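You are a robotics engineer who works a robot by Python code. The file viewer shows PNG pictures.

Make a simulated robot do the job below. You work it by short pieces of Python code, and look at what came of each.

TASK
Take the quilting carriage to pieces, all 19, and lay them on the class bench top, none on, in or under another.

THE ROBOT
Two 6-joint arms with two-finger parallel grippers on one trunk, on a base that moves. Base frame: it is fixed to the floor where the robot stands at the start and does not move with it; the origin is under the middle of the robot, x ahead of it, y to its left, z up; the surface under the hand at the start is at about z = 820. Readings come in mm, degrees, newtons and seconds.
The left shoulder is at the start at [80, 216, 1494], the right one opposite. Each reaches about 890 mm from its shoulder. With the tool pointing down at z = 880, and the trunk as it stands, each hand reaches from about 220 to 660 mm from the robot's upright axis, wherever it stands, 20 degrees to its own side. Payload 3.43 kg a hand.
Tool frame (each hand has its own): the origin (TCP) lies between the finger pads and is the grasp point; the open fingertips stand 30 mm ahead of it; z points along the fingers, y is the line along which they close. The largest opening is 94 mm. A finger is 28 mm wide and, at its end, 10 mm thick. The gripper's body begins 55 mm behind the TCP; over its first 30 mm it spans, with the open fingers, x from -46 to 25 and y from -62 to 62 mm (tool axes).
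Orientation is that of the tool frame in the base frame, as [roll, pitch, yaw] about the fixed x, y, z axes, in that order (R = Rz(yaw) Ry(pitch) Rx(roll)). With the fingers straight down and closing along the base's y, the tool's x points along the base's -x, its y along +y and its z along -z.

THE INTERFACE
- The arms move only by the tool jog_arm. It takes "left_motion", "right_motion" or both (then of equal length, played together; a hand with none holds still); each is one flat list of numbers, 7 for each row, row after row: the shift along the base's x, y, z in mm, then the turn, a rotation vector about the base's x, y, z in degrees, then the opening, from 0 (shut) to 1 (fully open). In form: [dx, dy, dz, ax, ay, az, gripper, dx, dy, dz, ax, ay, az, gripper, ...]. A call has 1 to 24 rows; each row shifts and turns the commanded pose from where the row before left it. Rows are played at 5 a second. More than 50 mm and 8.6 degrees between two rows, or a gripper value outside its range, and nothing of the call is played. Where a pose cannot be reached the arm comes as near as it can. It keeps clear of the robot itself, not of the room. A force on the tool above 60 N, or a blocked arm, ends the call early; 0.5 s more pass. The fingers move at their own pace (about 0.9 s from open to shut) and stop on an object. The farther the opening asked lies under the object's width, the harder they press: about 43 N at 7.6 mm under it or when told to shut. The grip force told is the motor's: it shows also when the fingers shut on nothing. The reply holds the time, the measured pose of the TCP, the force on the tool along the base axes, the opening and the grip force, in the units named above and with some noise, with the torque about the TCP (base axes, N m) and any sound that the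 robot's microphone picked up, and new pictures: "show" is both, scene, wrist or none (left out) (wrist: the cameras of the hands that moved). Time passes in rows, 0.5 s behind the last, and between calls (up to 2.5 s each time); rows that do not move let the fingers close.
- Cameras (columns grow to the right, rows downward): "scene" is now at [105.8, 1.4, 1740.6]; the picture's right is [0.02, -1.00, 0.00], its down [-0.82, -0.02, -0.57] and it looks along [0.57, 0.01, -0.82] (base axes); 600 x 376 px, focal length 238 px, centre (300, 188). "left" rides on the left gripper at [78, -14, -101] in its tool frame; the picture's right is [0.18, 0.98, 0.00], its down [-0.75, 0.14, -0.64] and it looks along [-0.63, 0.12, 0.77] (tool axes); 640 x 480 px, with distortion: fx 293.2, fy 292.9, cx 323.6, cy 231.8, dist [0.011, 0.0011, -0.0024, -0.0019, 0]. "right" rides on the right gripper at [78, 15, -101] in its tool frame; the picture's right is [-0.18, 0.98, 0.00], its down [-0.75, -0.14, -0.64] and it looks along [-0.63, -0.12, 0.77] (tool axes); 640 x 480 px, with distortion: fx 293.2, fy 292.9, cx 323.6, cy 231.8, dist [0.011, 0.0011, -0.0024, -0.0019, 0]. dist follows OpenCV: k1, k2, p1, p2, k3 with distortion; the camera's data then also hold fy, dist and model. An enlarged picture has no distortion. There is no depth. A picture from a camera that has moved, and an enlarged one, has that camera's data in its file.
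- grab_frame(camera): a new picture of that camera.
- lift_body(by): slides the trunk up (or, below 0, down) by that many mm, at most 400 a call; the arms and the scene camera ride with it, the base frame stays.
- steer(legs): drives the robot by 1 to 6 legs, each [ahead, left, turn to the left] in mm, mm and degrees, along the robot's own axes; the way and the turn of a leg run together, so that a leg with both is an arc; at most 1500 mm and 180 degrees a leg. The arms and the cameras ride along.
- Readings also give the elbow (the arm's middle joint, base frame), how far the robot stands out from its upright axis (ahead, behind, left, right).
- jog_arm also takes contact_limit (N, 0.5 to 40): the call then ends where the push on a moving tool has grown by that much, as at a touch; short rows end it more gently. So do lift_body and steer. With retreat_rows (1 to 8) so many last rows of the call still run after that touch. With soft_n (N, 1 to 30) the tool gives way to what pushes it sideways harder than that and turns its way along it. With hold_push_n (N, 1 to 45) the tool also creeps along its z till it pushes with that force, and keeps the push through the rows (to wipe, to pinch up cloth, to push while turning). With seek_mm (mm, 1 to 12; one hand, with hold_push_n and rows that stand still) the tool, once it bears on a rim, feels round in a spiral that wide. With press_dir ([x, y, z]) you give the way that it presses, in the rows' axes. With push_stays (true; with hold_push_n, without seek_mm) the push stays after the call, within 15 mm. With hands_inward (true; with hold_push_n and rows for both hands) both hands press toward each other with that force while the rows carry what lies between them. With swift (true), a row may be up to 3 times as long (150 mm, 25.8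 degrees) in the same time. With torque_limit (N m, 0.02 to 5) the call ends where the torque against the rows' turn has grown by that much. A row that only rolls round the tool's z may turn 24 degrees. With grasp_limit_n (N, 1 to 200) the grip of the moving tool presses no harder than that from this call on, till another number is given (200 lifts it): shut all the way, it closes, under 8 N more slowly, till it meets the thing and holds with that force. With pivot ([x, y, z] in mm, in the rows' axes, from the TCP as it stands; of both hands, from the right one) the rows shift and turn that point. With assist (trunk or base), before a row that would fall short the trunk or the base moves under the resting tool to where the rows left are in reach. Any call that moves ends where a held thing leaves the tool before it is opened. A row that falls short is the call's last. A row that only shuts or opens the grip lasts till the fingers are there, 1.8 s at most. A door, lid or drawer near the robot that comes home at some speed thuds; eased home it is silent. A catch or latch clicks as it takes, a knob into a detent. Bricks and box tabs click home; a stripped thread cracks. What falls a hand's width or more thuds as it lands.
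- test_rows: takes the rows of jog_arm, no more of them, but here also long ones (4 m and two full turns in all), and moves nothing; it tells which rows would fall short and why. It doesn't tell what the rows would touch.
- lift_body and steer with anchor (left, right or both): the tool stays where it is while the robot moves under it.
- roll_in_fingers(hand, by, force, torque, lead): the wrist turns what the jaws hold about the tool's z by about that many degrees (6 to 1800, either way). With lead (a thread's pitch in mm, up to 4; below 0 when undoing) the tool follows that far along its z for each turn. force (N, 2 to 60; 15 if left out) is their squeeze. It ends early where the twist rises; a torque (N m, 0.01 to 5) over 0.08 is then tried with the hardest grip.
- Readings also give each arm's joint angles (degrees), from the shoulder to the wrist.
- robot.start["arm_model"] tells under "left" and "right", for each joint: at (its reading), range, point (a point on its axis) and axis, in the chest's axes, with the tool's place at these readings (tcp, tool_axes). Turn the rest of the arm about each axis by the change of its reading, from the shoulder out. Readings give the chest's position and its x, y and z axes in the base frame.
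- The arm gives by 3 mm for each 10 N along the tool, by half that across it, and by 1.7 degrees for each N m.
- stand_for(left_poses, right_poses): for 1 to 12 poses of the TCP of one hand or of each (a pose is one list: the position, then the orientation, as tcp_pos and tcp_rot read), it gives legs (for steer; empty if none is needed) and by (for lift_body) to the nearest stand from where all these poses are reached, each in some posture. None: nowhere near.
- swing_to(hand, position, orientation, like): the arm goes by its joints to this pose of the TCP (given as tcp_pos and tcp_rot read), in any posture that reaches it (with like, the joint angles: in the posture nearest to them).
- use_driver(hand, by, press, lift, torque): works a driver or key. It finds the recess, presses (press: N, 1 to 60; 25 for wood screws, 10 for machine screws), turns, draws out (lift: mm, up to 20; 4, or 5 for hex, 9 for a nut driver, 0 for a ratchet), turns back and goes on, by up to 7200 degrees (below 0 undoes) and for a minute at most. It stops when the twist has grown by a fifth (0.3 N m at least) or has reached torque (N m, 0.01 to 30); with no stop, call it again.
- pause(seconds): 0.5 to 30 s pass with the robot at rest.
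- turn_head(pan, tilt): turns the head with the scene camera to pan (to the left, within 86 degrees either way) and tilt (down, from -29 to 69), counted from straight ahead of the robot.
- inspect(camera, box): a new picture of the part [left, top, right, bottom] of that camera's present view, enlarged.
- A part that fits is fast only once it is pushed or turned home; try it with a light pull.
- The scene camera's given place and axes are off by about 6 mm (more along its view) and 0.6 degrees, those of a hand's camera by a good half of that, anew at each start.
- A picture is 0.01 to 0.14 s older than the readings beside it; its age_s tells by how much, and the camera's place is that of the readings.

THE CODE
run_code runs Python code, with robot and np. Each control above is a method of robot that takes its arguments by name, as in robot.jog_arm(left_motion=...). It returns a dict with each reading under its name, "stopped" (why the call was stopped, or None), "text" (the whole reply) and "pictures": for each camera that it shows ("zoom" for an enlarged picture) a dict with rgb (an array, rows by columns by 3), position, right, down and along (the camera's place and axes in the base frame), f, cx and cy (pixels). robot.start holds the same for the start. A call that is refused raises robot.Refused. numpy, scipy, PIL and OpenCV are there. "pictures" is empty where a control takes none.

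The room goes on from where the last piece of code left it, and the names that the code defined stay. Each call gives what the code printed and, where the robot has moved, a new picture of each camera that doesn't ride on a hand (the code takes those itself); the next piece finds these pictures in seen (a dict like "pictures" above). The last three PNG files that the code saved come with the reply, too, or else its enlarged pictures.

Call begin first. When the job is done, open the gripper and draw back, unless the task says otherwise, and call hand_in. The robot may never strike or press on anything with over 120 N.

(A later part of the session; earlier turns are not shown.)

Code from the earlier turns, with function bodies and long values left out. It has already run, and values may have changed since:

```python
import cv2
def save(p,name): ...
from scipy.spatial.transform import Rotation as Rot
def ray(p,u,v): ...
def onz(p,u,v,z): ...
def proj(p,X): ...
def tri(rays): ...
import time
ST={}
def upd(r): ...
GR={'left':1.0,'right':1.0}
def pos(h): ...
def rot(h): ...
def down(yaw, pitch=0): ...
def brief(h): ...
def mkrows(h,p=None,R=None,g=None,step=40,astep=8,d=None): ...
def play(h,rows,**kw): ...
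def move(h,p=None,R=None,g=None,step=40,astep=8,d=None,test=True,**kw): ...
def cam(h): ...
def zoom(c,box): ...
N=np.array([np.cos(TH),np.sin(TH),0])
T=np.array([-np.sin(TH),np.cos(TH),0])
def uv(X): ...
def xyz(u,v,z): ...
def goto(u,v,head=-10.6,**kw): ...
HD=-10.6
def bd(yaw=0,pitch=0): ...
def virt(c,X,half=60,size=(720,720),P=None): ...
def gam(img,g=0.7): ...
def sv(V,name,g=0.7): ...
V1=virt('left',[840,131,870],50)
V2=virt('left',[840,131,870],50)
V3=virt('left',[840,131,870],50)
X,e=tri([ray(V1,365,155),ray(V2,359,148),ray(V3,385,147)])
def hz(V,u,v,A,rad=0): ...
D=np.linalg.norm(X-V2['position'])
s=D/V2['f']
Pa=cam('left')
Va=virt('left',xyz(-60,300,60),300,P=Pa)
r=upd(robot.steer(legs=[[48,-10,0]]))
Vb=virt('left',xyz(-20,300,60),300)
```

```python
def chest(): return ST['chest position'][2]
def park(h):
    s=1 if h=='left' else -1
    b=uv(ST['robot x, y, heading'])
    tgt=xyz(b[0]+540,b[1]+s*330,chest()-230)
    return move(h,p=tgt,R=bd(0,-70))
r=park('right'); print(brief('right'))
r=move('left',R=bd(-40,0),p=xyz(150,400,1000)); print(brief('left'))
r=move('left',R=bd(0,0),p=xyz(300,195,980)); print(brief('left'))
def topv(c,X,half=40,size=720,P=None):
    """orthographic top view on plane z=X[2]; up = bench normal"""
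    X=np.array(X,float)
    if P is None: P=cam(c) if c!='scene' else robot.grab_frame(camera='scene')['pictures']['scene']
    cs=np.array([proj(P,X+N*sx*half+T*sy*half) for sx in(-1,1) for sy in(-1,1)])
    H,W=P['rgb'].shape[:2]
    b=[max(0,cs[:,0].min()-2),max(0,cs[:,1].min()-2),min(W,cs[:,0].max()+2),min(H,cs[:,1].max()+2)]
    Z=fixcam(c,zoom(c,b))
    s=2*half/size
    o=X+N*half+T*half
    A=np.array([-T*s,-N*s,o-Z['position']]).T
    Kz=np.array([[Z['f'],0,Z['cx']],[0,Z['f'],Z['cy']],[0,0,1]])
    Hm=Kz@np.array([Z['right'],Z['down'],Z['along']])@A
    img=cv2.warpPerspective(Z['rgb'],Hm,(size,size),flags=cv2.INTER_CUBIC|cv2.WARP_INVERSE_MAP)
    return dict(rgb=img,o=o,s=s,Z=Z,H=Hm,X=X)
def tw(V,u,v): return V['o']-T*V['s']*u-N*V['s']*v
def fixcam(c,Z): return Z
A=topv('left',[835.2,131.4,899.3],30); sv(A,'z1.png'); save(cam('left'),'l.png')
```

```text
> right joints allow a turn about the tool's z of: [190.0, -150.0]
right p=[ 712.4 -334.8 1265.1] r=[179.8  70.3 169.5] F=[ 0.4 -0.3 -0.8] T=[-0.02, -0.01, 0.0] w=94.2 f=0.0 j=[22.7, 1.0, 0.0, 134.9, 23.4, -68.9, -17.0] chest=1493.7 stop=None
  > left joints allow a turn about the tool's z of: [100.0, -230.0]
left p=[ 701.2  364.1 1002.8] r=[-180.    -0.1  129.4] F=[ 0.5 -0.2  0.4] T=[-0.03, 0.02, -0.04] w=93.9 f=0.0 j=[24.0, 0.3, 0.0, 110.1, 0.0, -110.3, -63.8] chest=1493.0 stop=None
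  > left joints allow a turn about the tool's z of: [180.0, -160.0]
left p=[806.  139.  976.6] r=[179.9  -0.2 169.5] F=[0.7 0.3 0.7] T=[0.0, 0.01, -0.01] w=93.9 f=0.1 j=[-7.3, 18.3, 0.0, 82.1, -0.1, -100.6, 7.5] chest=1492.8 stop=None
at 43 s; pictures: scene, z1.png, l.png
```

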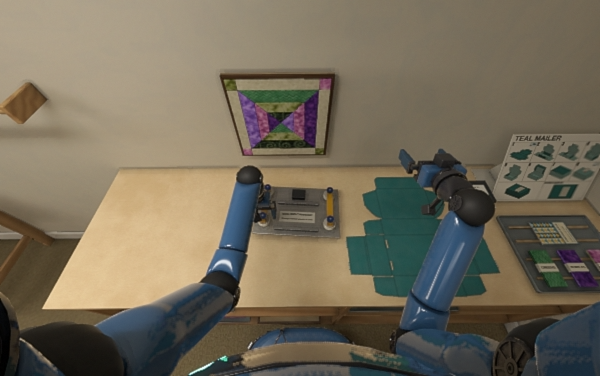

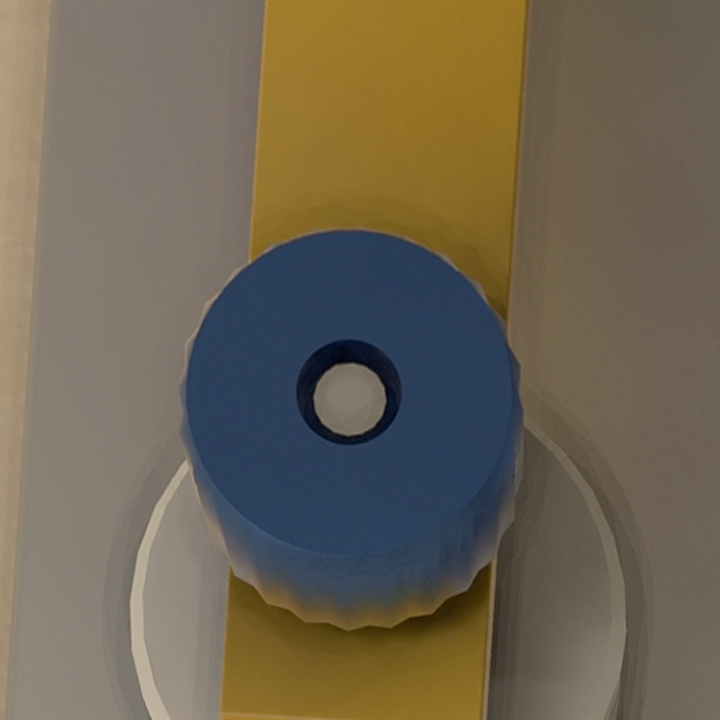

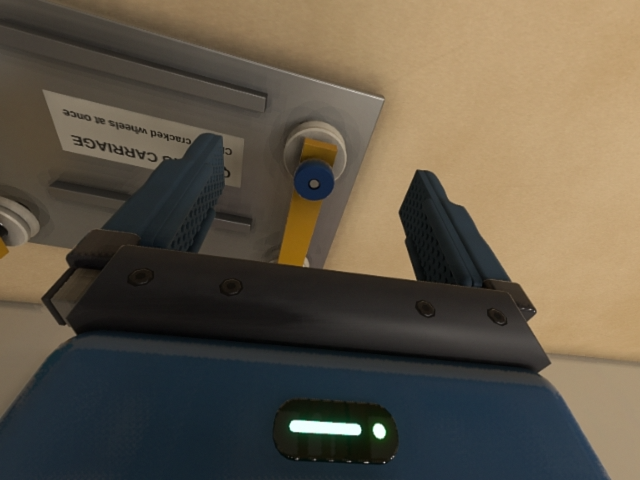

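```python
from scipy.optimize import least_squares
from scipy import ndimage as ndi
def settle(t=0.5): return upd(robot.pause(seconds=t))
def find_disk(A,dia=6.0):
    im=A['rgb'].astype(float); g=im[...,0]  # red channel: stud bright, blue nut dark
    s=A['s']; r=dia/2/s
    yy,xx=np.mgrid[-int(r*2.2):int(r*2.2)+1,-int(r*2.2):int(r*2.2)+1]; rr=np.hypot(xx,yy)
    k=(rr<r*0.85)/np.sum(rr<r*0.85)-((rr>r*1.3)&(rr<r*2.2))/np.sum((rr>r*1.3)&(rr<r*2.2))
    c=cv2.filter2D(g,-1,k); n=g.shape[0]
    Y,X=np.mgrid[:n,:n]; c[np.hypot(X-n/2,Y-n/2)>11/s]=-1e9
    y,x=np.unravel_index(c.argmax(),c.shape)
    d=np.hypot(X-x,Y-y); hi=np.median(g[d<r*0.6]); lo=np.median(g[(d>r*1.3)&(d<r*2)])
    m=(g>(hi+lo)/2)&(d<r*1.5); lab,_=ndi.label(m); m=ndi.binary_fill_holes(lab==lab[y,x])
    cy,cx=ndi.center_of_mass(m)
    return cx,cy,2*np.sqrt(m.sum()/np.pi)*s
def obs(h,X):
    A=topv(h,X,20,400); cx,cy,dia=find_disk(A); W=tw(A,cx,cy); Z=A['Z']
    Rc=np.array([Z['right'],Z['down'],Z['along']]).T
    d=Rc.T@(W-Z['position']); d/=np.linalg.norm(d)
    return dict(o=np.array(Z['position']),Rc=Rc,d=d,W=W,dia=dia,A=A)
import io,contextlib
def quiet(f,*a,**k):
    b=io.StringIO()
    with contextlib.redirect_stdout(b): r=f(*a,**k)
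    for l in b.getvalue().split('\n'):
        if l and 'joints allow' not in l: print(l)
    return r
_move=move
def move(*a,**k): return quiet(_move,*a,**k)
XF=np.array([832.5,132.9,898.5]); OB={'left':[],'right':[]}
def calib_views(h,XF,views):
    for yaw,pit,back,side,z in views:
        a=np.radians(HD+yaw); f=np.array([np.cos(a),np.sin(a),0]); l=np.array([-np.sin(a),np.cos(a),0])
        p=XF-f*back+l*side; p[2]=z
        try: move(h,p=p,R=bd(yaw,pit))
        except RuntimeError as e: print('skip',yaw,str(e)[:100]); continue
        settle(0.6); o=obs(h,XF); OB[h].append(o); print(yaw,pit,back,side,z,o['W'],round(o['dia'],2))
calib_views('left',XF,[(0,0,0,0,950),(0,0,40,15,1000),(-45,0,0,0,950),(-90,0,0,0,950),(-90,0,30,-15,990),(-135,0,10,0,950),(-70,0,50,0,945),(0,-20,30,0,950),(45,0,0,0,950),(90,0,0,0,950),(90,0,30,15,990),(140,0,0,0,950),(140,0,40,0,960),(70,0,0,0,1000),(0,0,0,0,950)])
```

```text
0 0 0 0 950 [834.6 131.  898.5] 6.01
0 0 40 15 1000 [834.6 131.9 898.5] 5.95
-45 0 0 0 950 [831.8 134.9 898.5] 5.93
-90 0 0 0 950 [834.3 137.8 898.5] 5.9
-90 0 30 -15 990 [835.7 137.  898.5] 5.93
-135 0 10 0 950 [837.8 138.2 898.5] 5.96
-70 0 50 0 945 [833.2 135.4 898.5] 5.94
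0 -20 30 0 950 [834.8 130.8 898.5] 5.87
45 0 0 0 950 [837.3 131.5 898.5] 5.98
90 0 0 0 950 [838.2 132.5 898.5] 6.03
90 0 30 15 990 [838.4 131.  898.5] 5.92
140 0 0 0 950 [841.4 134.1 898.5] 5.96
140 0 40 0 960 [841.3 134.3 898.5] 6.0
70 0 0 0 1000 [838.  129.9 898.5] 5.97
0 0 0 0 950 [833.8 133.3 898.5] 5.96
at 75 s; pictures: scene, 159_zoom.png, 164_zoom.png, 169_zoom.png
```

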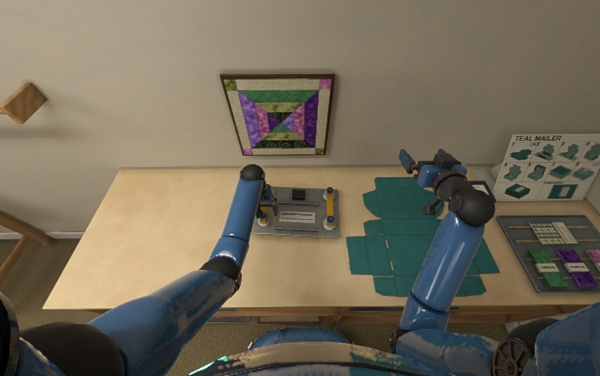

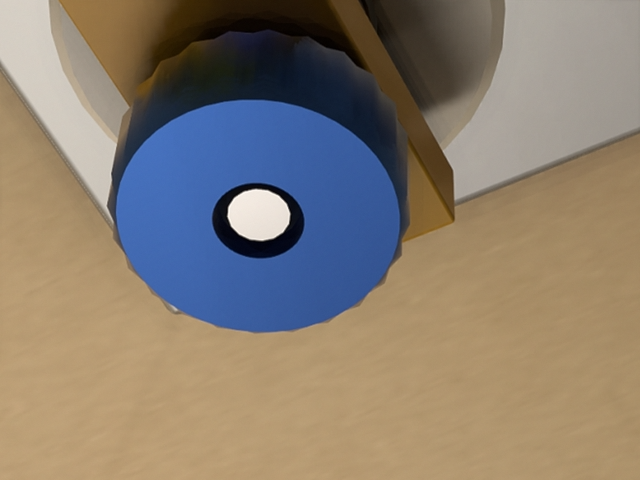

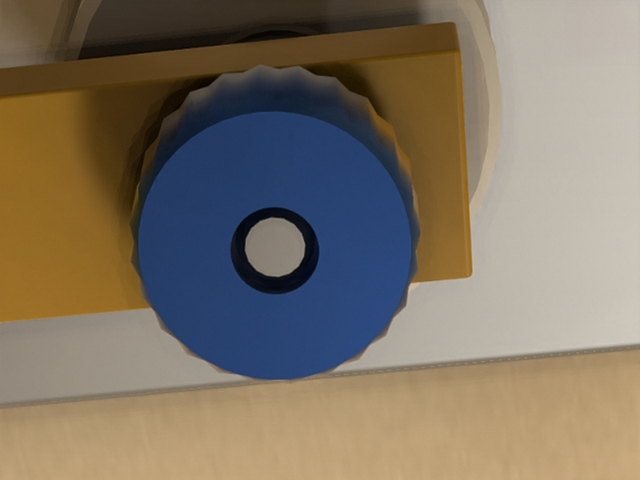

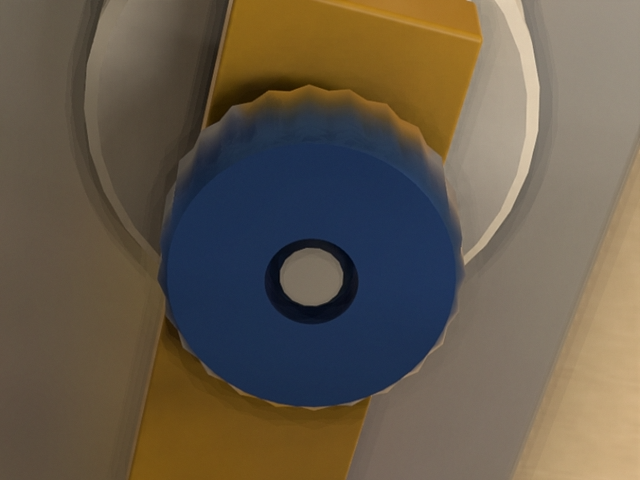

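```python
for i in range(4):
    settle(0.5); o=obs('left',XF); print(o['W'],o['o'],pos('left'),ST['left_tcp_rot'],ST['left_joint angles'])
p0=XF.copy(); p0[2]=950
for d in ([0,30,0],[0,-30,0],[30,0,0],[-30,0,0],[0,0,30]):
    move('left',p=p0+d,R=bd(0,0)); move('left',p=p0,R=bd(0,0)); settle(0.5); o=obs('left',XF); print(d,o['W'],o['o'],pos('left'),ST['left_tcp_rot'])
for y in (20,-20):
    move('left',p=p0,R=bd(y,0)); move('left',p=p0,R=bd(0,0)); settle(0.5); o=obs('left',XF); print(y,o['W'],o['o'],pos('left'),ST['left_tcp_rot'])
```

```text
[833.7 133.2 898.5] [ 756.1  133.9 1051.1] [833.2 133.2 949.3] [179.9, -0.4, 169.5] [-7.0, 23.4, 0.0, 69.6, 0.0, -93.3, 7.1]
[833.7 133.2 898.5] [ 756.1  133.9 1051.1] [833.2 133.2 949.3] [179.9, -0.4, 169.5] [-7.0, 23.4, 0.0, 69.6, 0.0, -93.3, 7.1]
[833.7 133.2 898.5] [ 756.1  133.9 1051.1] [833.3 133.2 949.3] [179.9, -0.4, 169.5] [-7.0, 23.4, 0.0, 69.6, 0.0, -93.3, 7.1]
[833.7 133.3 898.5] [ 756.1  133.9 1051.1] [833.3 133.2 949.3] [179.9, -0.4, 169.5] [-7.0, 23.4, 0.0, 69.6, 0.0, -93.3, 7.1]
[0, 30, 0] [833.9 130.9 898.5] [ 755.2  132.2 1048.8] [833.2 132.3 949. ] [179.9, 0.3, 169.4]
[0, -30, 0] [833.3 130.7 898.5] [ 754.2  133.9 1048. ] [831.6 133.7 948.8] [-179.7, 0.1, 169.3]
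[30, 0, 0] [834.3 131.9 898.5] [ 754.6  132.2 1052.6] [834.1 132.6 951.2] [179.9, 0.1, 169.4]
[-30, 0, 0] [833.8 130.9 898.5] [ 756.6  129.4 1050.1] [834.3 129.4 948. ] [-179.9, -0.4, 169.4]
[0, 0, 30] [834.  130.9 898.5] [ 757.4  130.8 1049.6] [836.  131.5 949.3] [-179.8, 0.0, 169.3]
20 [833.5 132.6 898.5] [ 754.8  133.7 1051.4] [831.9 132.5 951. ] [-180.0, -0.1, 169.2]
-20 [834.4 132.2 898.5] [ 752.9  134.3 1050.3] [831.6 133.6 950.7] [179.9, 0.2, 169.4]
at 95 s; pictures: scene, 217_zoom.png, 224_zoom.png, 231_zoom.png
```

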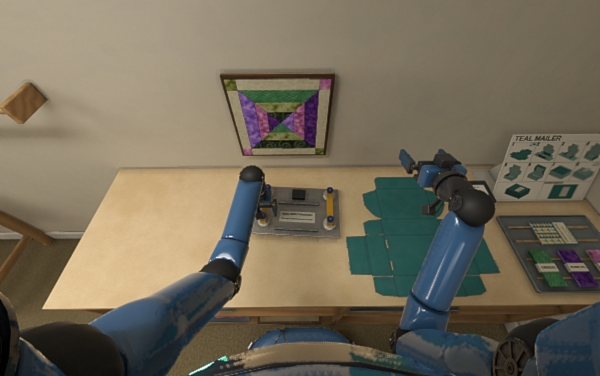

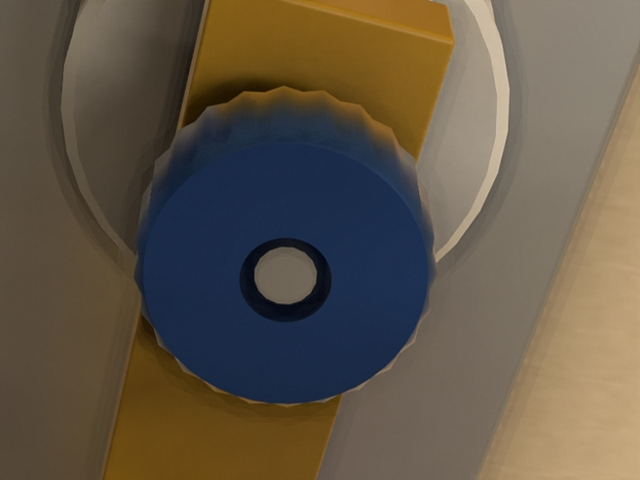

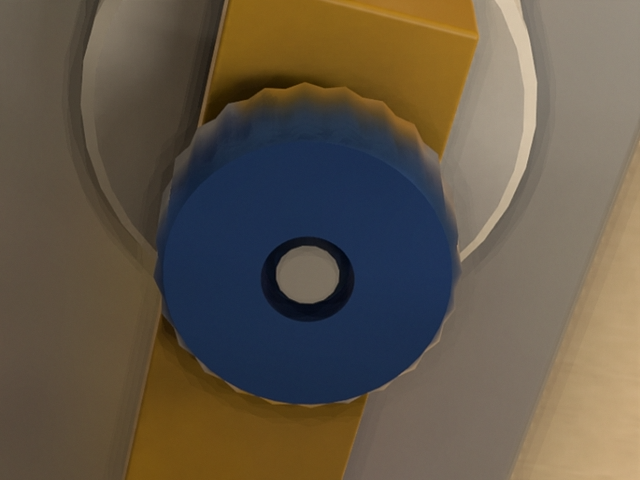

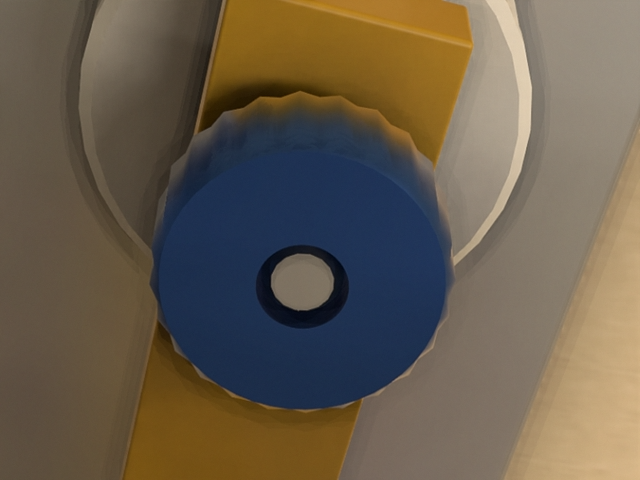

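```python
CAL={'left':np.zeros(6),'right':np.zeros(6)}
def fit(h,X0):
    O_=OB[h]
    def res(x):
        out=[]
        for o in O_:
            Rc=o['Rc']; c=o['o']+Rc@x[3:6]; d=Rc@Rot.from_rotvec(x[6:9],degrees=True).apply(o['d'])
            e=np.cross(x[:3]-c,d); out+=list(e/0.8)
            D=np.linalg.norm(x[:3]-c)
        out+=list(x[3:6]/3.0)+list(x[6:9]/0.35)
        return np.array(out)
    s=least_squares(res,np.r_[X0,np.zeros(6)]); x=s.x
    cov=np.linalg.inv(s.jac.T@s.jac)
    print('X',x[:3],'dt',x[3:6].round(2).tolist(),'dr',x[6:9].round(2).tolist(),'sd',np.sqrt(np.diag(cov)).round(2).tolist())
    print('res',np.linalg.norm(s.fun[:-6].reshape(-1,3),axis=1)*0.8)
    return x
x=fit('left',XF)
for i in range(3):
    a=pos('left'); move('left',d=[0,1,0],test=False); settle(); o=obs('left',XF); print(pos('left')-a,o['W'])
for i in range(4):
    a=pos('left'); move('left',d=[0,-1,0],test=False); settle(); o=obs('left',XF); print(pos('left')-a,o['W'])
for i in range(2):
    a=pos('left'); move('left',d=[0,0,0],test=False); settle(); o=obs('left',XF); print(pos('left')-a,o['W'])
```

```text
X [836.9 134.3 901.6] dt [2.57, 3.47, 1.36] dr [-0.12, -0.06, -0.1] sd [0.23, 0.24, 2.34, 0.92, 1.62, 2.15, 0.28, 0.28, 0.31]
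res [1.1 0.6 1.3 0.6 0.9 0.5 0.7 1.  1.  1.5 1.  0.7 0.6 0.6 1.3]
[ 0.6  0.7 -0.3] [834.7 131.4 898.5]
[-0.3  0.7  0.1] [835.8 131.4 898.5]
[-1.1  2.  -0.5] [833.7 131.6 898.5]
[ 0.7 -2.3  0.5] [833.  131.1 898.5]
[0.1 0.  0.2] [833.1 131.1 898.5]
[-1.4 -1.6 -0.6] [835.1 132.8 898.5]
[ 0.6 -1.3  0.5] [834.8 133.  898.5]
[0. 0. 0.] [834.8 133.  898.5]
[0. 0. 0.] [834.8 133.  898.5]
at 103 s; pictures: scene, 260_zoom.png, 264_zoom.png, 268_zoom.png
```

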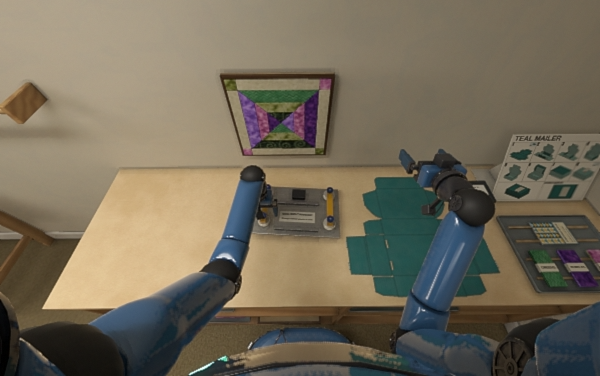

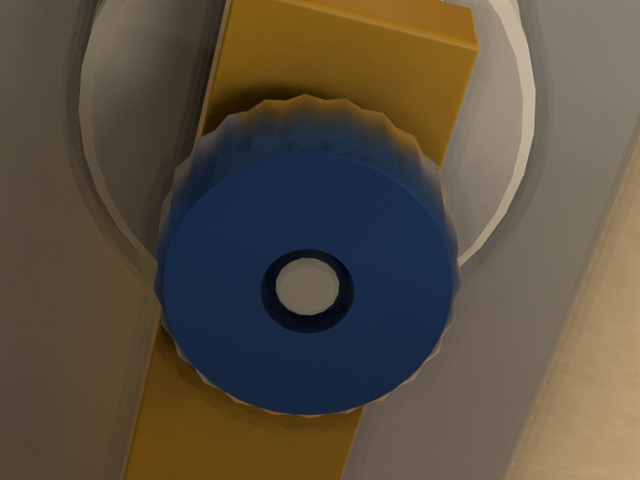

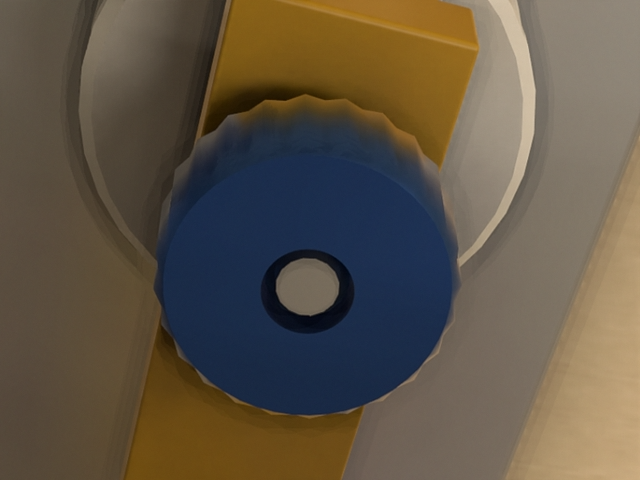

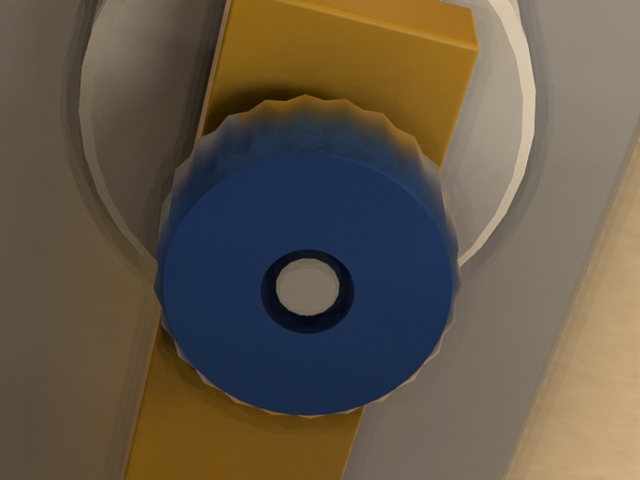

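```python
CAL['left']=x[3:9].copy()
def fixcam(c,Z):
    if c not in CAL: return Z
    Z=dict(Z); Rc=np.array([Z['right'],Z['down'],Z['along']]).T
    Z['position']=np.array(Z['position'])+Rc@CAL[c][:3]
    R2=Rc@Rot.from_rotvec(CAL[c][3:],degrees=True).as_matrix()
    Z['right'],Z['down'],Z['along']=R2.T
    return Z
XFL=x[:3].copy()
def grip(h,g,**kw): 
    return quiet(play,h,[[0,0,0,0,0,0,float(g)]]*1,**kw)
def touch(h,dz,lim=3,step=2):
    r=quiet(play,h,mkrows(h,d=[0,0,-dz],step=step),contact_limit=lim); print('touch',brief(h)); return r
grip('left',0); print(brief('left'))
move('left',p=[XFL[0],XFL[1],942],R=bd(0,0))
touch('left',20); settle(); print(brief('left'))
move('left',d=[0,0,20])
save(cam('left'),'l.png')
```

```text
left p=[830.4 131.7 950.6] r=[179.8   0.1 169.4] F=[ 0.5 -0.4  0.7] T=[0.01, 0.02, 0.02] w=0.2 f=33.2 j=[-7.2, 22.6, 0.0, 71.0, -0.1, -93.3, 7.3] chest=1494.6 stop=None
STOPPED stopped in row 6 (left hand): the force on the tool changed by as much as was asked; the commanded pose now lies on the row's line, as far along as the tool got
  > stopped in row 6 (left hand): the force on the tool changed by as much as was asked; the commanded pose now lies on the row's line, as far along as the tool got
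touch left p=[836.7 134.1 933.6] r=[-179.9    0.   169.3] F=[ 0.2  0.4 -0.1] T=[-0.03, 0.05, -0.01] w=0.2 f=33.5 j=[-6.6, 23.9, 0.0, 66.0, -0.1, -89.7, 6.7] chest=1494.5 stop=stopped in row 6 (left hand): the force on the tool changed by as much as was asked; the commanded pose now lies on the row's line, as far along as the tool got
left p=[836.7 134.1 933.6] r=[180.    0.1 169.3] F=[-0.4  0.5  0.7] T=[0.02, 0.04, 0.03] w=0.2 f=33.7 j=[-6.6, 23.9, 0.0, 65.9, -0.1, -89.7, 6.7] chest=1494.5 stop=None
at 109 s; pictures: scene, l.png
```

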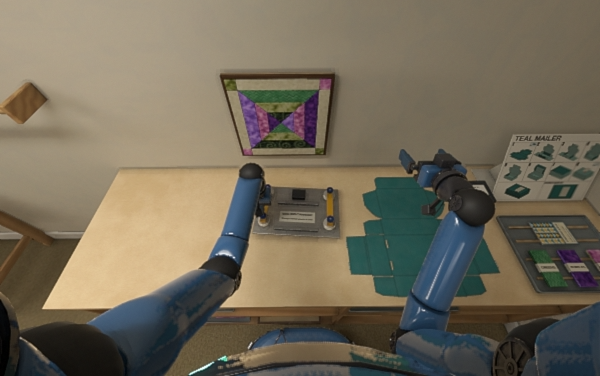

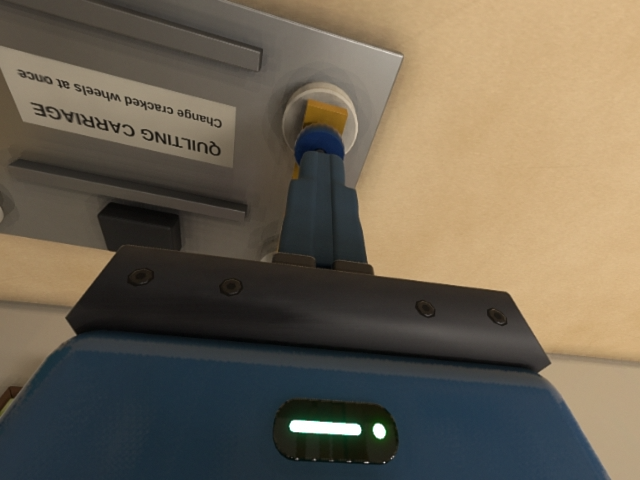

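```python
print(uv(XFL))
move('left',p=xyz(345,120,950),R=bd(0,0))
# plate between the rails, left of label: fingers only (body stays above 920)
move('left',p=xyz(345,125,885),R=bd(0,0),step=25)
touch('left',28); move('left',d=[0,0,85])
move('left',p=xyz(250,380,950),R=bd(0,0)); move('left',p=xyz(250,380,868),R=bd(0,0),step=25)
touch('left',28); move('left',d=[0,0,90])
```

```text
[329.1 198.2]
STOPPED stopped in row 10 (left hand): the force on the tool changed by as much as was asked; the commanded pose now lies on the row's line, as far along as the tool got
  > stopped in row 10 (left hand): the force on the tool changed by as much as was asked; the commanded pose now lies on the row's line, as far along as the tool got
touch left p=[837.4  62.  868.7] r=[-179.8    0.   169.9] F=[ 0.6 -0.2 -0.1] T=[-0.03, 0.01, 0.0] w=0.2 f=33.4 j=[-14.1, 36.0, 0.0, 32.8, 0.2, -68.9, 14.6] chest=1494.2 stop=stopped in row 10 (left hand): the force on the tool changed by as much as was asked; the commanded pose now lies on the row's line, as far along as the tool got
STOPPED stopped in row 11 (left hand): the force on the tool changed by as much as was asked; the commanded pose now lies on the row's line, as far along as the tool got
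  > stopped in row 11 (left hand): the force on the tool changed by as much as was asked; the commanded pose now lies on the row's line, as far along as the tool got
touch left p=[790.  325.9 850.4] r=[179.7   0.  169.3] F=[-0.3  0.2  0.8] T=[-0.05, -0.03, -0.01] w=0.2 f=33.7 j=[16.3, 14.5, 0.0, 64.5, -0.3, -79.0, -16.2] chest=1494.0 stop=stopped in row 11 (left hand): the force on the tool changed by as much as was asked; the commanded pose now lies on the row's line, as far along as the tool got
at 121 s; pictures: scene
```

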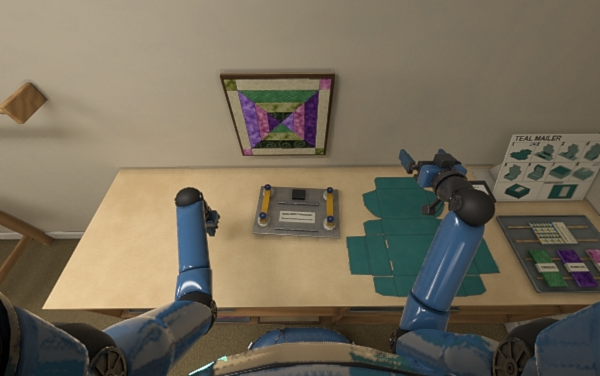

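```python
ZST=902.6
def fit(h,X0,zfix=ZST):
    O_=OB[h]
    def res(x):
        out=[]
        for o in O_:
            Rc=o['Rc']; c=o['o']+Rc@x[3:6]; d=Rc@Rot.from_rotvec(x[6:9],degrees=True).apply(o['d'])
            out+=list(np.cross(x[:3]-c,d)/0.8)
        out+=list(x[3:6]/3.0)+list(x[6:9]/0.35)+[(x[2]-zfix)/0.5]
        return np.array(out)
    s=least_squares(res,np.r_[X0,np.zeros(6)]); x=s.x
    print('X',x[:3],'dt',x[3:6].round(2).tolist(),'dr',x[6:9].round(2).tolist())
    print('res',np.linalg.norm(s.fun[:-7].reshape(-1,3),axis=1)*0.8)
    return x
x=fit('left',XF); CAL['left']=x[3:9].copy(); STUD={'FL':x[:3].copy()}
def trunk(z,**kw):
    by=z-chest()
    if abs(by)<3: return
    r=upd(robot.lift_body(by=float(by),**kw)); print('trunk',r['stopped'],chest(),pos('left'),pos('right')); return r
move('left',p=xyz(330,300,1040),R=bd(0,0),g=0.55)
trunk(1410)
def intool(h,X):
    return rot(h).inv().apply(np.array(X)-pos(h))
def see(h,X):
    settle(0.5); o=obs(h,X); e=o['W']-pos(h)
    # error relative to the tool axis at the fingertip plane
    t=intool(h,o['W']); print('stud',o['W'],'dia',round(o['dia'],2),'in tool',t); return o,t
move('left',p=[*STUD['FL'][:2],950],R=bd(0,0))
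o,t=see('left',STUD['FL'])
move('left',d=[*(o['W']-pos('left'))[:2],920.5-pos('left')[2]],step=10,contact_limit=5)
o,t=see('left',STUD['FL']); print(brief('left'))
save(cam('left'),'l.png'); save(zoom('left',[220,80,440,245]),'z1.png')
```

```text
X [836.9 134.3 902.6] dt [2.58, 3.99, 0.94] dr [-0.13, -0.07, -0.1]
res [1.1 0.6 1.3 0.5 0.9 0.5 0.7 1.  1.  1.5 1.  0.7 0.6 0.6 1.2]
trunk None 1410.1 [855.3 237.1 955.4] [ 714.7 -335.7 1181.1]
stud [837.7 134.7 902.6] dia 5.91 in tool [-0.1 -0.3 47.2]
stud [837.4 134.1 902.6] dia 5.87 in tool [-1.8  0.2 17.8]
left p=[835.6 134.1 920.4] r=[179.8   0.  169.7] F=[-0.2  0.  -0.1] T=[0.02, -0.01, -0.01] w=52.4 f=0.0 j=[-6.8, 23.9, 0.0, 78.7, -0.1, -102.5, 7.3] chest=1410.1 stop=None
at 128 s; pictures: scene, l.png, z1.png
```

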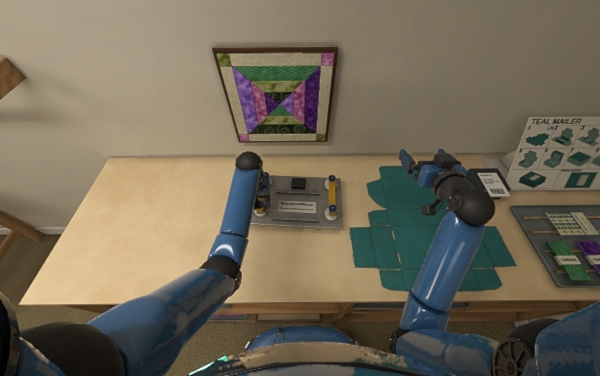

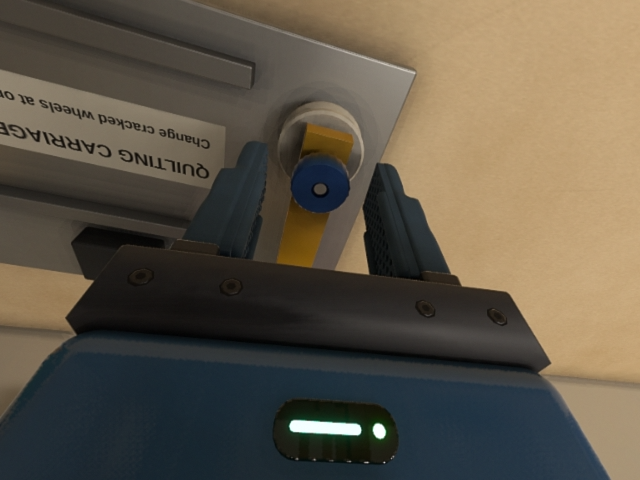

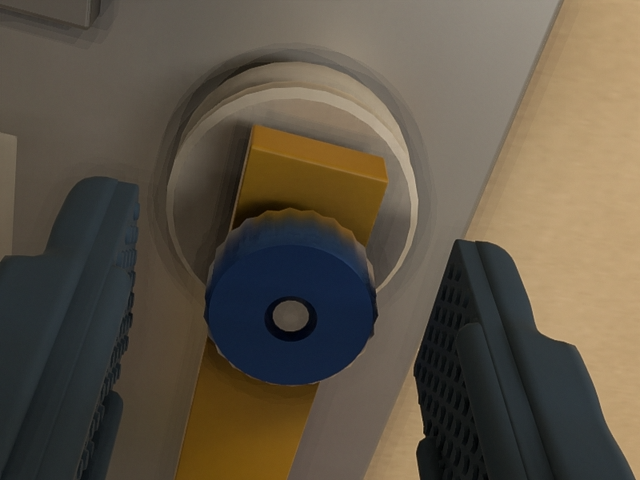

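```python
def center(h,X,tol=0.8,n=3):
    for i in range(n):
        o,t=see(h,X)
        if np.hypot(t[0],t[1])<tol: break
        d=rot(h).apply([t[0],t[1],0]); d[2]=0
        move(h,d=d*0.8,test=False)
    return o,t
center('left',STUD['FL'])
grip('left',0,grasp_limit_n=15); settle(1); print(brief('left'))
o,t=see('left',STUD['FL'])
save(zoom('left',[220,80,440,245]),'z1.png')
```

```text
stud [837.3 134.1 902.6] dia 5.87 in tool [-1.7  0.2 17.8]
stud [837.3 133.7 902.6] dia 5.89 in tool [ 0.5  0.6 17.4]
left p=[839.4 133.9 919.2] r=[179.7  -0.1 169.8] F=[0.4 3.9 0.7] T=[0.03, -0.03, 0.01] w=28.0 f=12.6 j=[-6.8, 24.2, 0.0, 78.0, -0.2, -102.3, 7.4] chest=1409.8 stop=None
stud [836.4 134.6 902.6] dia 5.88 in tool [ 3.1  0.  16.6]
at 134 s; pictures: scene, z1.png
```

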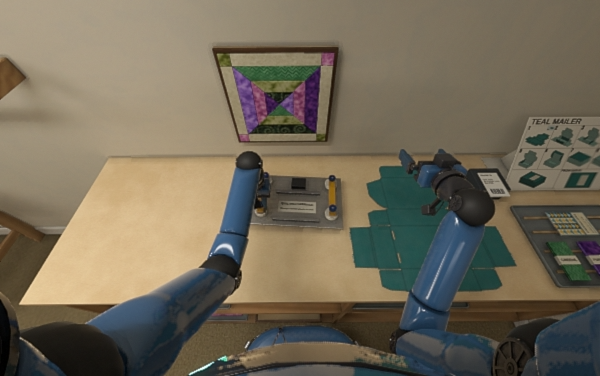

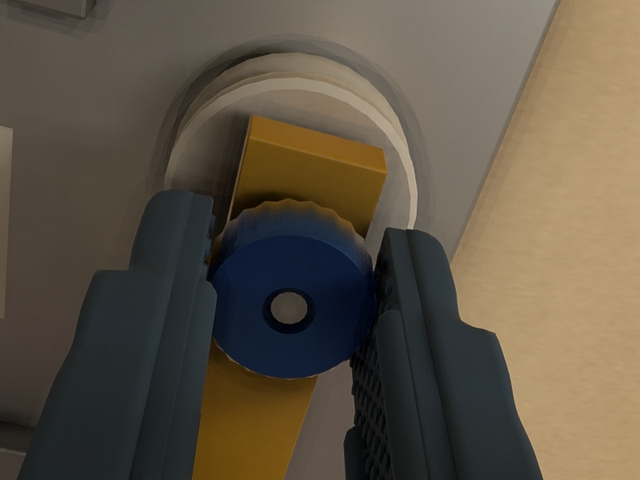

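```python
grip('left',0.42,grasp_limit_n=200)
center('left',STUD['FL']); print(brief('left'))
r=upd(robot.roll_in_fingers(hand='left',by=-180,force=20,torque=0.8,lead=-1.25)); print(r['text'])
o,t=see('left',STUD['FL'])
save(zoom('left',[220,80,440,245]),'z1.png')
```

```text
stud [837.  133.3 902.6] dia 5.9 in tool [ 1.5  1.4 17.8]
stud [837.9 133.7 902.6] dia 5.91 in tool [-0.1  0.1 17.4]
left p=[837.8 133.5 920. ] r=[179.8  -0.1 169.4] F=[ 0.4 -0.6 -0.5] T=[-0.01, -0.01, -0.01] w=39.5 f=0.1 j=[-6.7, 24.0, 0.0, 78.2, -0.2, -102.3, 6.8] chest=1410.7 stop=None
time: 156.8
left_tcp_pos: [836.5, 132.6, 920.6]
left_tcp_rot: [179.9, 0.1, 169.0]
left_ft_force: [-0.6, 0.1, 0.2]
left_mean force: [-0.62, 0.54, 0.11]
left_wrist_torque: [0.0, -0.03, -0.01]
left_grip_width: 43.3
left_finger_force: 0.0
left_joint angles: [-6.8, 23.9, 0.0, 78.6, -0.1, -102.6, 6.6]
left_elbow: [530.4, 229.9, 1092.4]
right_tcp_pos: [712.2, -334.9, 1182.4]
right_tcp_rot: [179.7, 70.4, 169.3]
right_ft_force: [-0.4, 0.0, -0.5]
right_mean force: [0.13, 0.08, 0.09]
right_wrist_torque: [-0.05, 0.0, 0.02]
right_grip_width: 94.2
right_finger_force: 0.0
right_joint angles: [22.6, 1.0, 0.0, 135.0, 23.3, -69.0, -16.9]
right_elbow: [319.0, -166.5, 1052.3]
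trunk travel left (down, up): [-741.0, 99.0]
robot x, y, heading: [244.9, 89.9, -10.9]
stands out: [622.0, 376.0, 374.0, 389.0]
chest position: [242.8, 86.5, 1410.7]
chest axes: [[0.9824, -0.1869, -0.0004], [0.1869, 0.9824, 0.0001], [0.0004, -0.0002, 1.0]]
head pan, tilt: [0.1, 55.1]
fingers rolled: -180.0
strokes: 3
stud [837.3 133.7 902.6] dia 5.85 in tool [-0.7  1.2 18. ]
at 157 s; pictures: scene, z1.png
```

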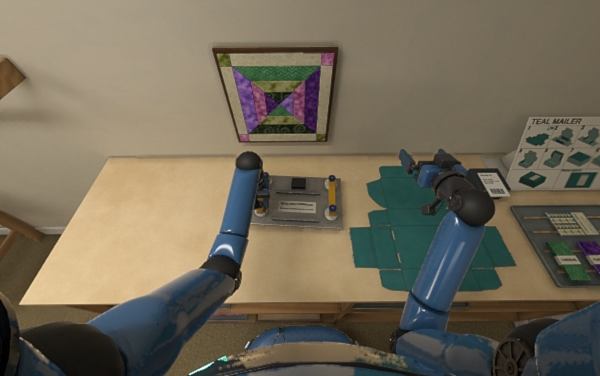

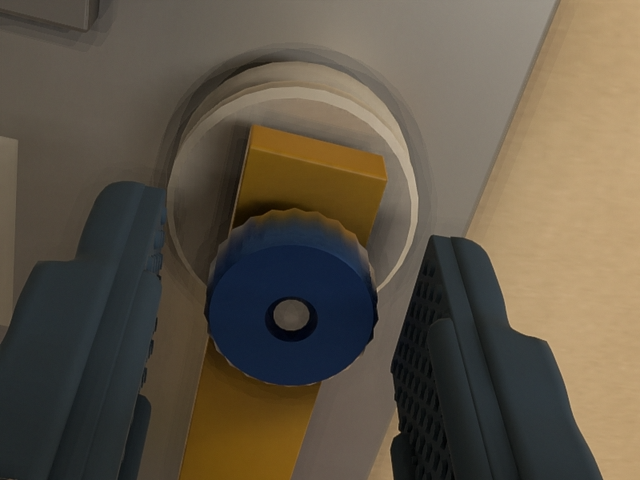

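```python
def tail(r):
    return '; '.join(l for l in r['text'].split('\n') if not any(l.startswith(k) for k in ('time','left_','right_','trunk travel','robot x','stands out','chest','head pan')))
t0=time.time()
r=upd(robot.roll_in_fingers(hand='left',by=-720,force=20,torque=0.8,lead=-1.25)); print(tail(r)); print(brief('left'),time.time()-t0)
save(zoom('left',[220,80,440,245]),'z1.png')
A=topv('left',STUD['FL'],25); sv(A,'z2.png')
```

```text
fingers rolled: -720.0; strokes: 6
left p=[834.9 135.7 923.9] r=[179.8  -0.4 169.2] F=[-0.2 -0.7 -0.2] T=[0.02, 0.01, 0.02] w=42.4 f=0.1 j=[-6.8, 24.1, 0.0, 78.9, -0.2, -103.4, 6.7] chest=1410.7 stop=None 135.4988296031952
at 218 s; pictures: scene, z1.png, z2.png
```

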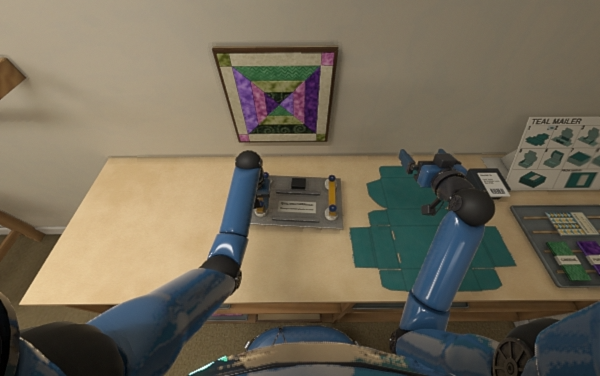

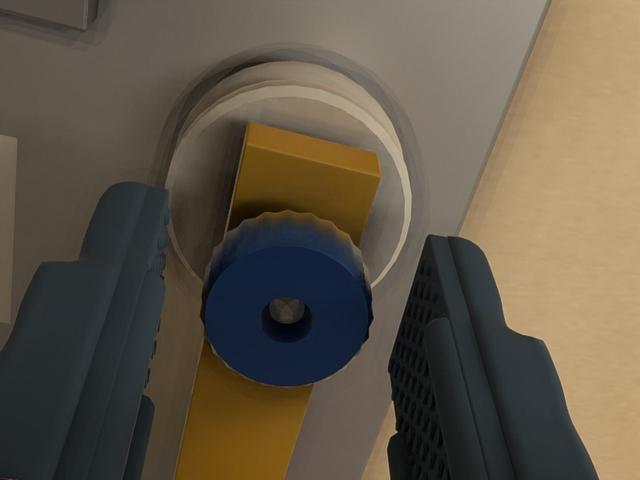

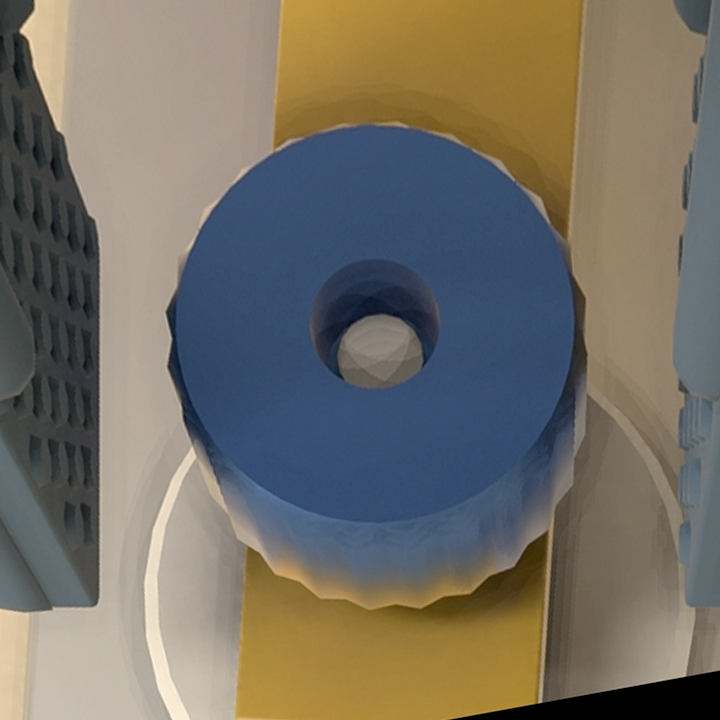

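```python
STUD['FL'][:2]=[837.3,133.9]
e=STUD['FL']-pos('left'); move('left',d=[e[0]*0.6,e[1]*0.6,0],test=False)
t0=time.time()
r=upd(robot.roll_in_fingers(hand='left',by=-1800,force=20,torque=0.8,lead=-1.25)); print(tail(r)); print(brief('left'),time.time()-t0)
save(zoom('left',[220,80,440,245]),'z1.png')
A=topv('left',STUD['FL']+[0,0,10.5],25); sv(A,'z2.png')
```

```text
fingers rolled: -680.0; strokes: 5; stopped: it has come off its thread and is still held
left p=[835.8 134.9 933. ] r=[179.5   0.4 -50.8] F=[-0.7  1.  -0.3] T=[0.02, 0.03, 0.01] w=27.6 f=21.0 j=[-6.6, 24.4, 0.0, 80.0, 0.2, -105.0, 146.6] chest=1410.7 stop=it has come off its thread and is still held 106.88657331466675
at 266 s; pictures: scene, z1.png, z2.png
```

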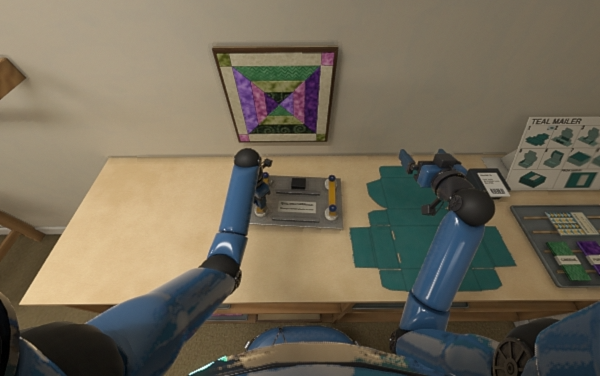

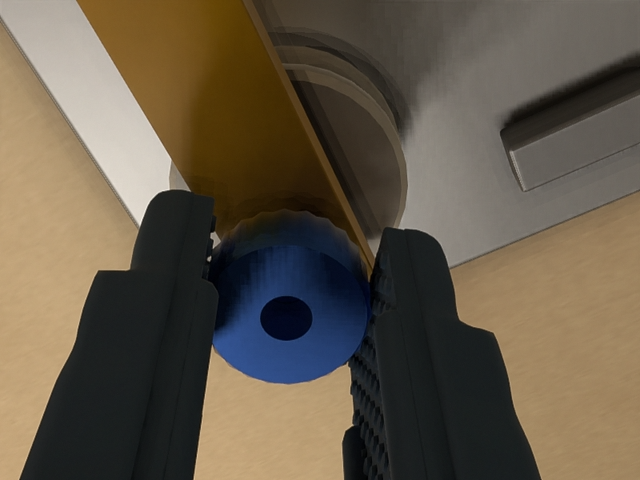

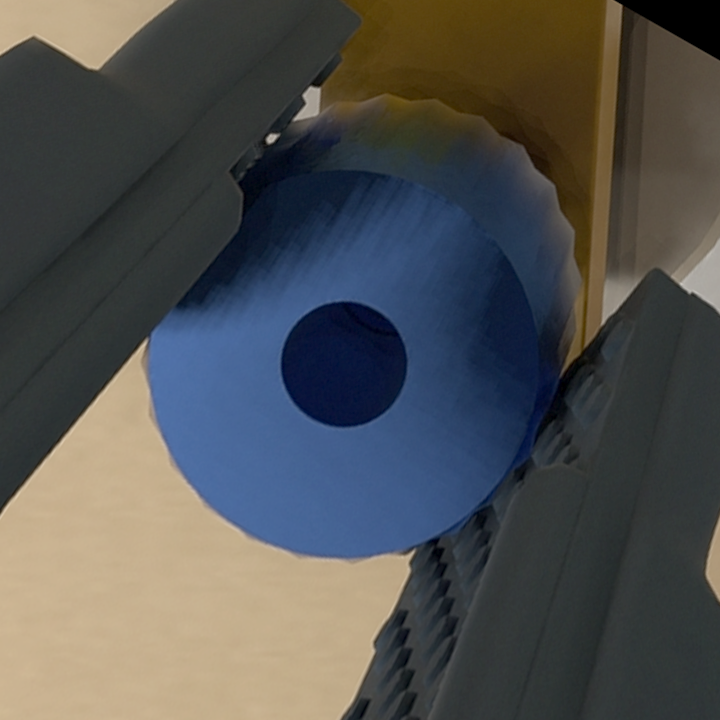

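```python
GR['left']=0.0
r=move('left',d=[0,0,22],step=4,contact_limit=8,grasp_limit_n=20); print(brief('left'))
r=move('left',d=[0,0,10]); print(brief('left'))
r=move('left',R=bd(70,0)); r=move('left',R=bd(0,0)); print(brief('left'))
save(zoom('left',[200,40,460,245]),'z1.png')
save(zoom('scene',[230,160,310,240]),'z2.png')
```

```text
left p=[836.2 133.3 954.8] r=[179.5   0.4 -50.8] F=[-0.5  0.1 -0.7] T=[-0.02, 0.02, -0.02] w=27.6 f=21.6 j=[-6.6, 25.0, 0.0, 83.1, 0.2, -108.7, 146.7] chest=1410.7 stop=None
left p=[835.5 135.9 966.5] r=[179.5   0.4 -50.8] F=[ 0.1  0.5 -0.5] T=[-0.02, -0.01, 0.0] w=27.6 f=21.3 j=[-6.5, 25.3, 0.0, 84.4, 0.2, -110.2, 146.6] chest=1410.7 stop=None
left p=[836.1 134.7 964.4] r=[179.8  -0.1 169.3] F=[-0.9  0.7 -0.1] T=[-0.01, 0.05, -0.02] w=27.6 f=20.8 j=[-6.7, 25.0, 0.0, 84.8, -0.2, -109.9, 6.8] chest=1410.7 stop=None
at 272 s; pictures: scene, z1.png, z2.png
```

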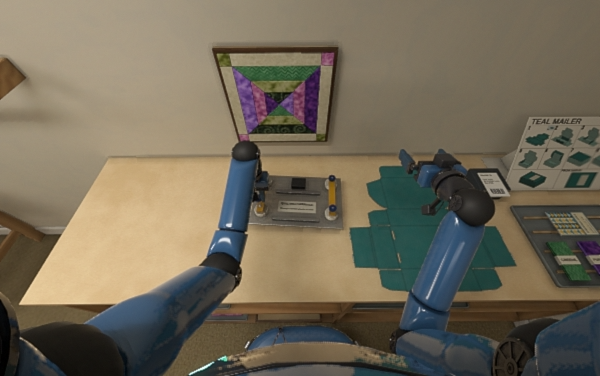

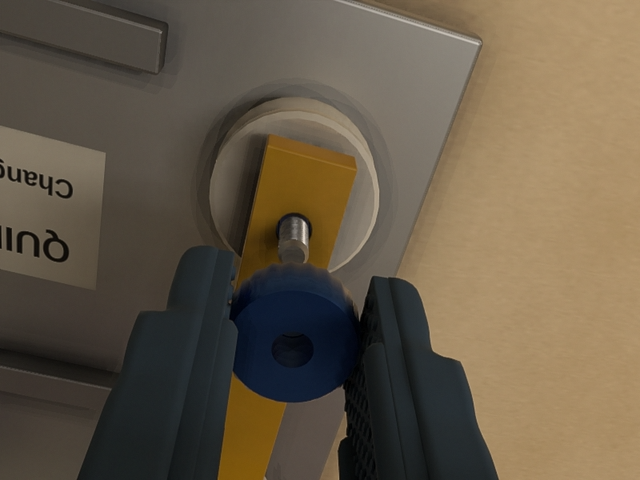

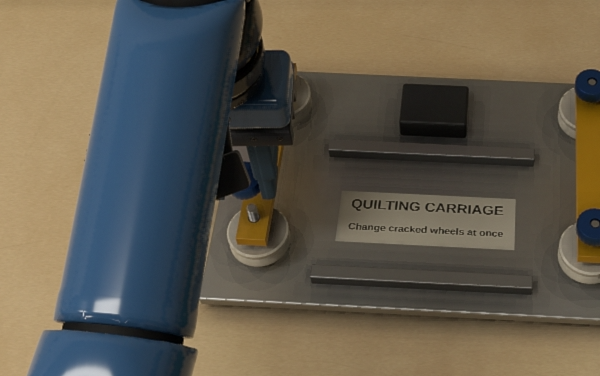

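```python
ZB=820.4
PLACED={}
def tq(r): 
    t=tail(r)
    return t
def place(h,name,u,v,zc,yaw=0,zt=955,extra=14):
    move(h,p=xyz(u,v,zt),R=bd(yaw,0),step=25)
    move(h,p=xyz(u,v,zc+9),R=bd(yaw,0),step=20)
    w=ST[h+'_grip_width']
    b=io.StringIO()
    with contextlib.redirect_stdout(b): r=play(h,mkrows(h,d=[0,0,-15],step=1.5),contact_limit=3)
    print('down:',(r['stopped'] or 'NO TOUCH')[:90],'| z',pos(h)[2],'exp',zc,'F',ST[h+'_ft_force'],'w',ST[h+'_grip_width'])
    if not r['stopped'] or abs(pos(h)[2]-zc)>5: raise RuntimeError('unexpected touch height')
    grip(h,min(1,(w+extra)/94)); settle(0.5)
    PLACED[name]=pos(h)
    move(h,d=[0,0,25],step=10); move(h,p=xyz(u,v,zt),step=25)
    print('placed',name,brief(h))
place('left','nutFL',300,320,853.5)
sv(topv('left',xyz(300,320,830),50),'z1.png')
```

```text
down: stopped in row 8 (left hand): the force on the tool changed by as much as was asked; the c | z 855.2 exp 853.5 F [-0.5, -0.4, 0.9] w 27.6
placed nutFL left p=[829.3 261.  953.8] r=[179.6  -0.1 169.4] F=[-0.2  0.9 -0.2] T=[0.03, 0.01, -0.01] w=41.3 f=0.0 j=[7.8, 20.0, 0.0, 90.4, -0.3, -110.4, -7.7] chest=1409.3 stop=None
at 280 s; pictures: scene, z1.png
```

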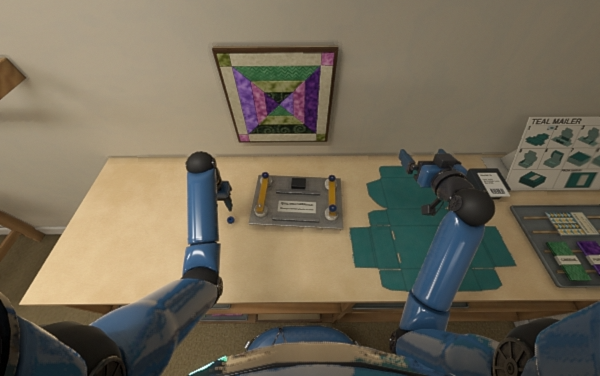

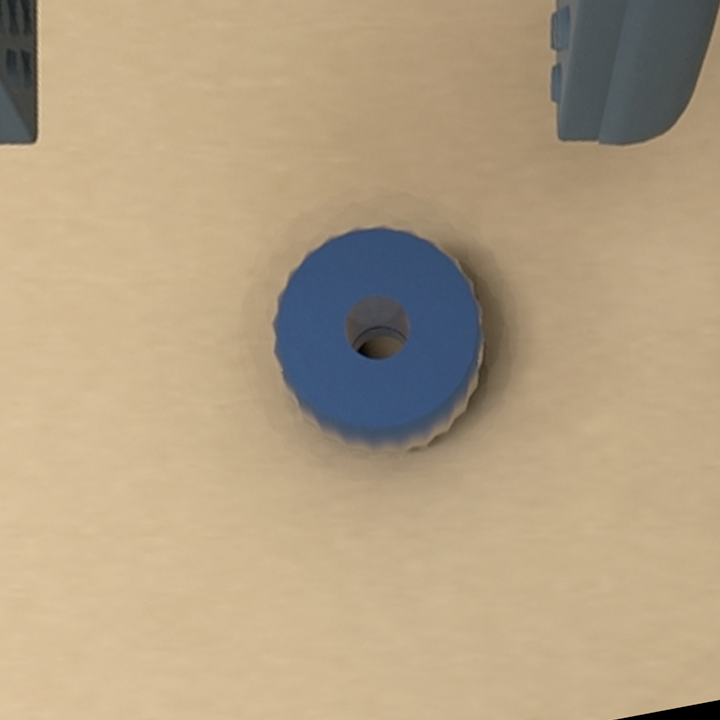

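```python
move('left',p=xyz(425,230,965),R=bd(0,0),g=0.5)
trunk(1300,anchor='left'); print(brief('left'))
move('left',p=xyz(465,190,955),R=bd(0,0),step=20); print(brief('left'))
o,t=see('left',xyz(473,190,ZST)); sv(o['A'],'z1.png'); print(uv(o['W']))
```

```text
trunk None 1299.4 [939.9 146.2 965.2] [ 713.5 -335.1 1073. ]
left p=[939.9 146.2 965.2] r=[-179.7    0.   169.4] F=[-0.1  0.4 -0.3] T=[0.01, 0.0, 0.02] w=47.4 f=0.0 j=[-2.5, 46.6, 0.0, 66.9, 0.2, -113.5, 2.8] chest=1299.4 stop=None
left p=[967.5 100.1 955.1] r=[-179.8    0.1  169.5] F=[-0.1  0.1 -0.5] T=[0.0, -0.01, -0.03] w=47.4 f=0.0 j=[-6.0, 54.4, 0.0, 49.5, 0.1, -103.7, 6.2] chest=1299.4 stop=None
stud [972.8  98.4 902.6] dia 5.9 in tool [-4.8 -0.2 50. ]
[469.2 188. ]
at 286 s; pictures: scene, z1.png
```

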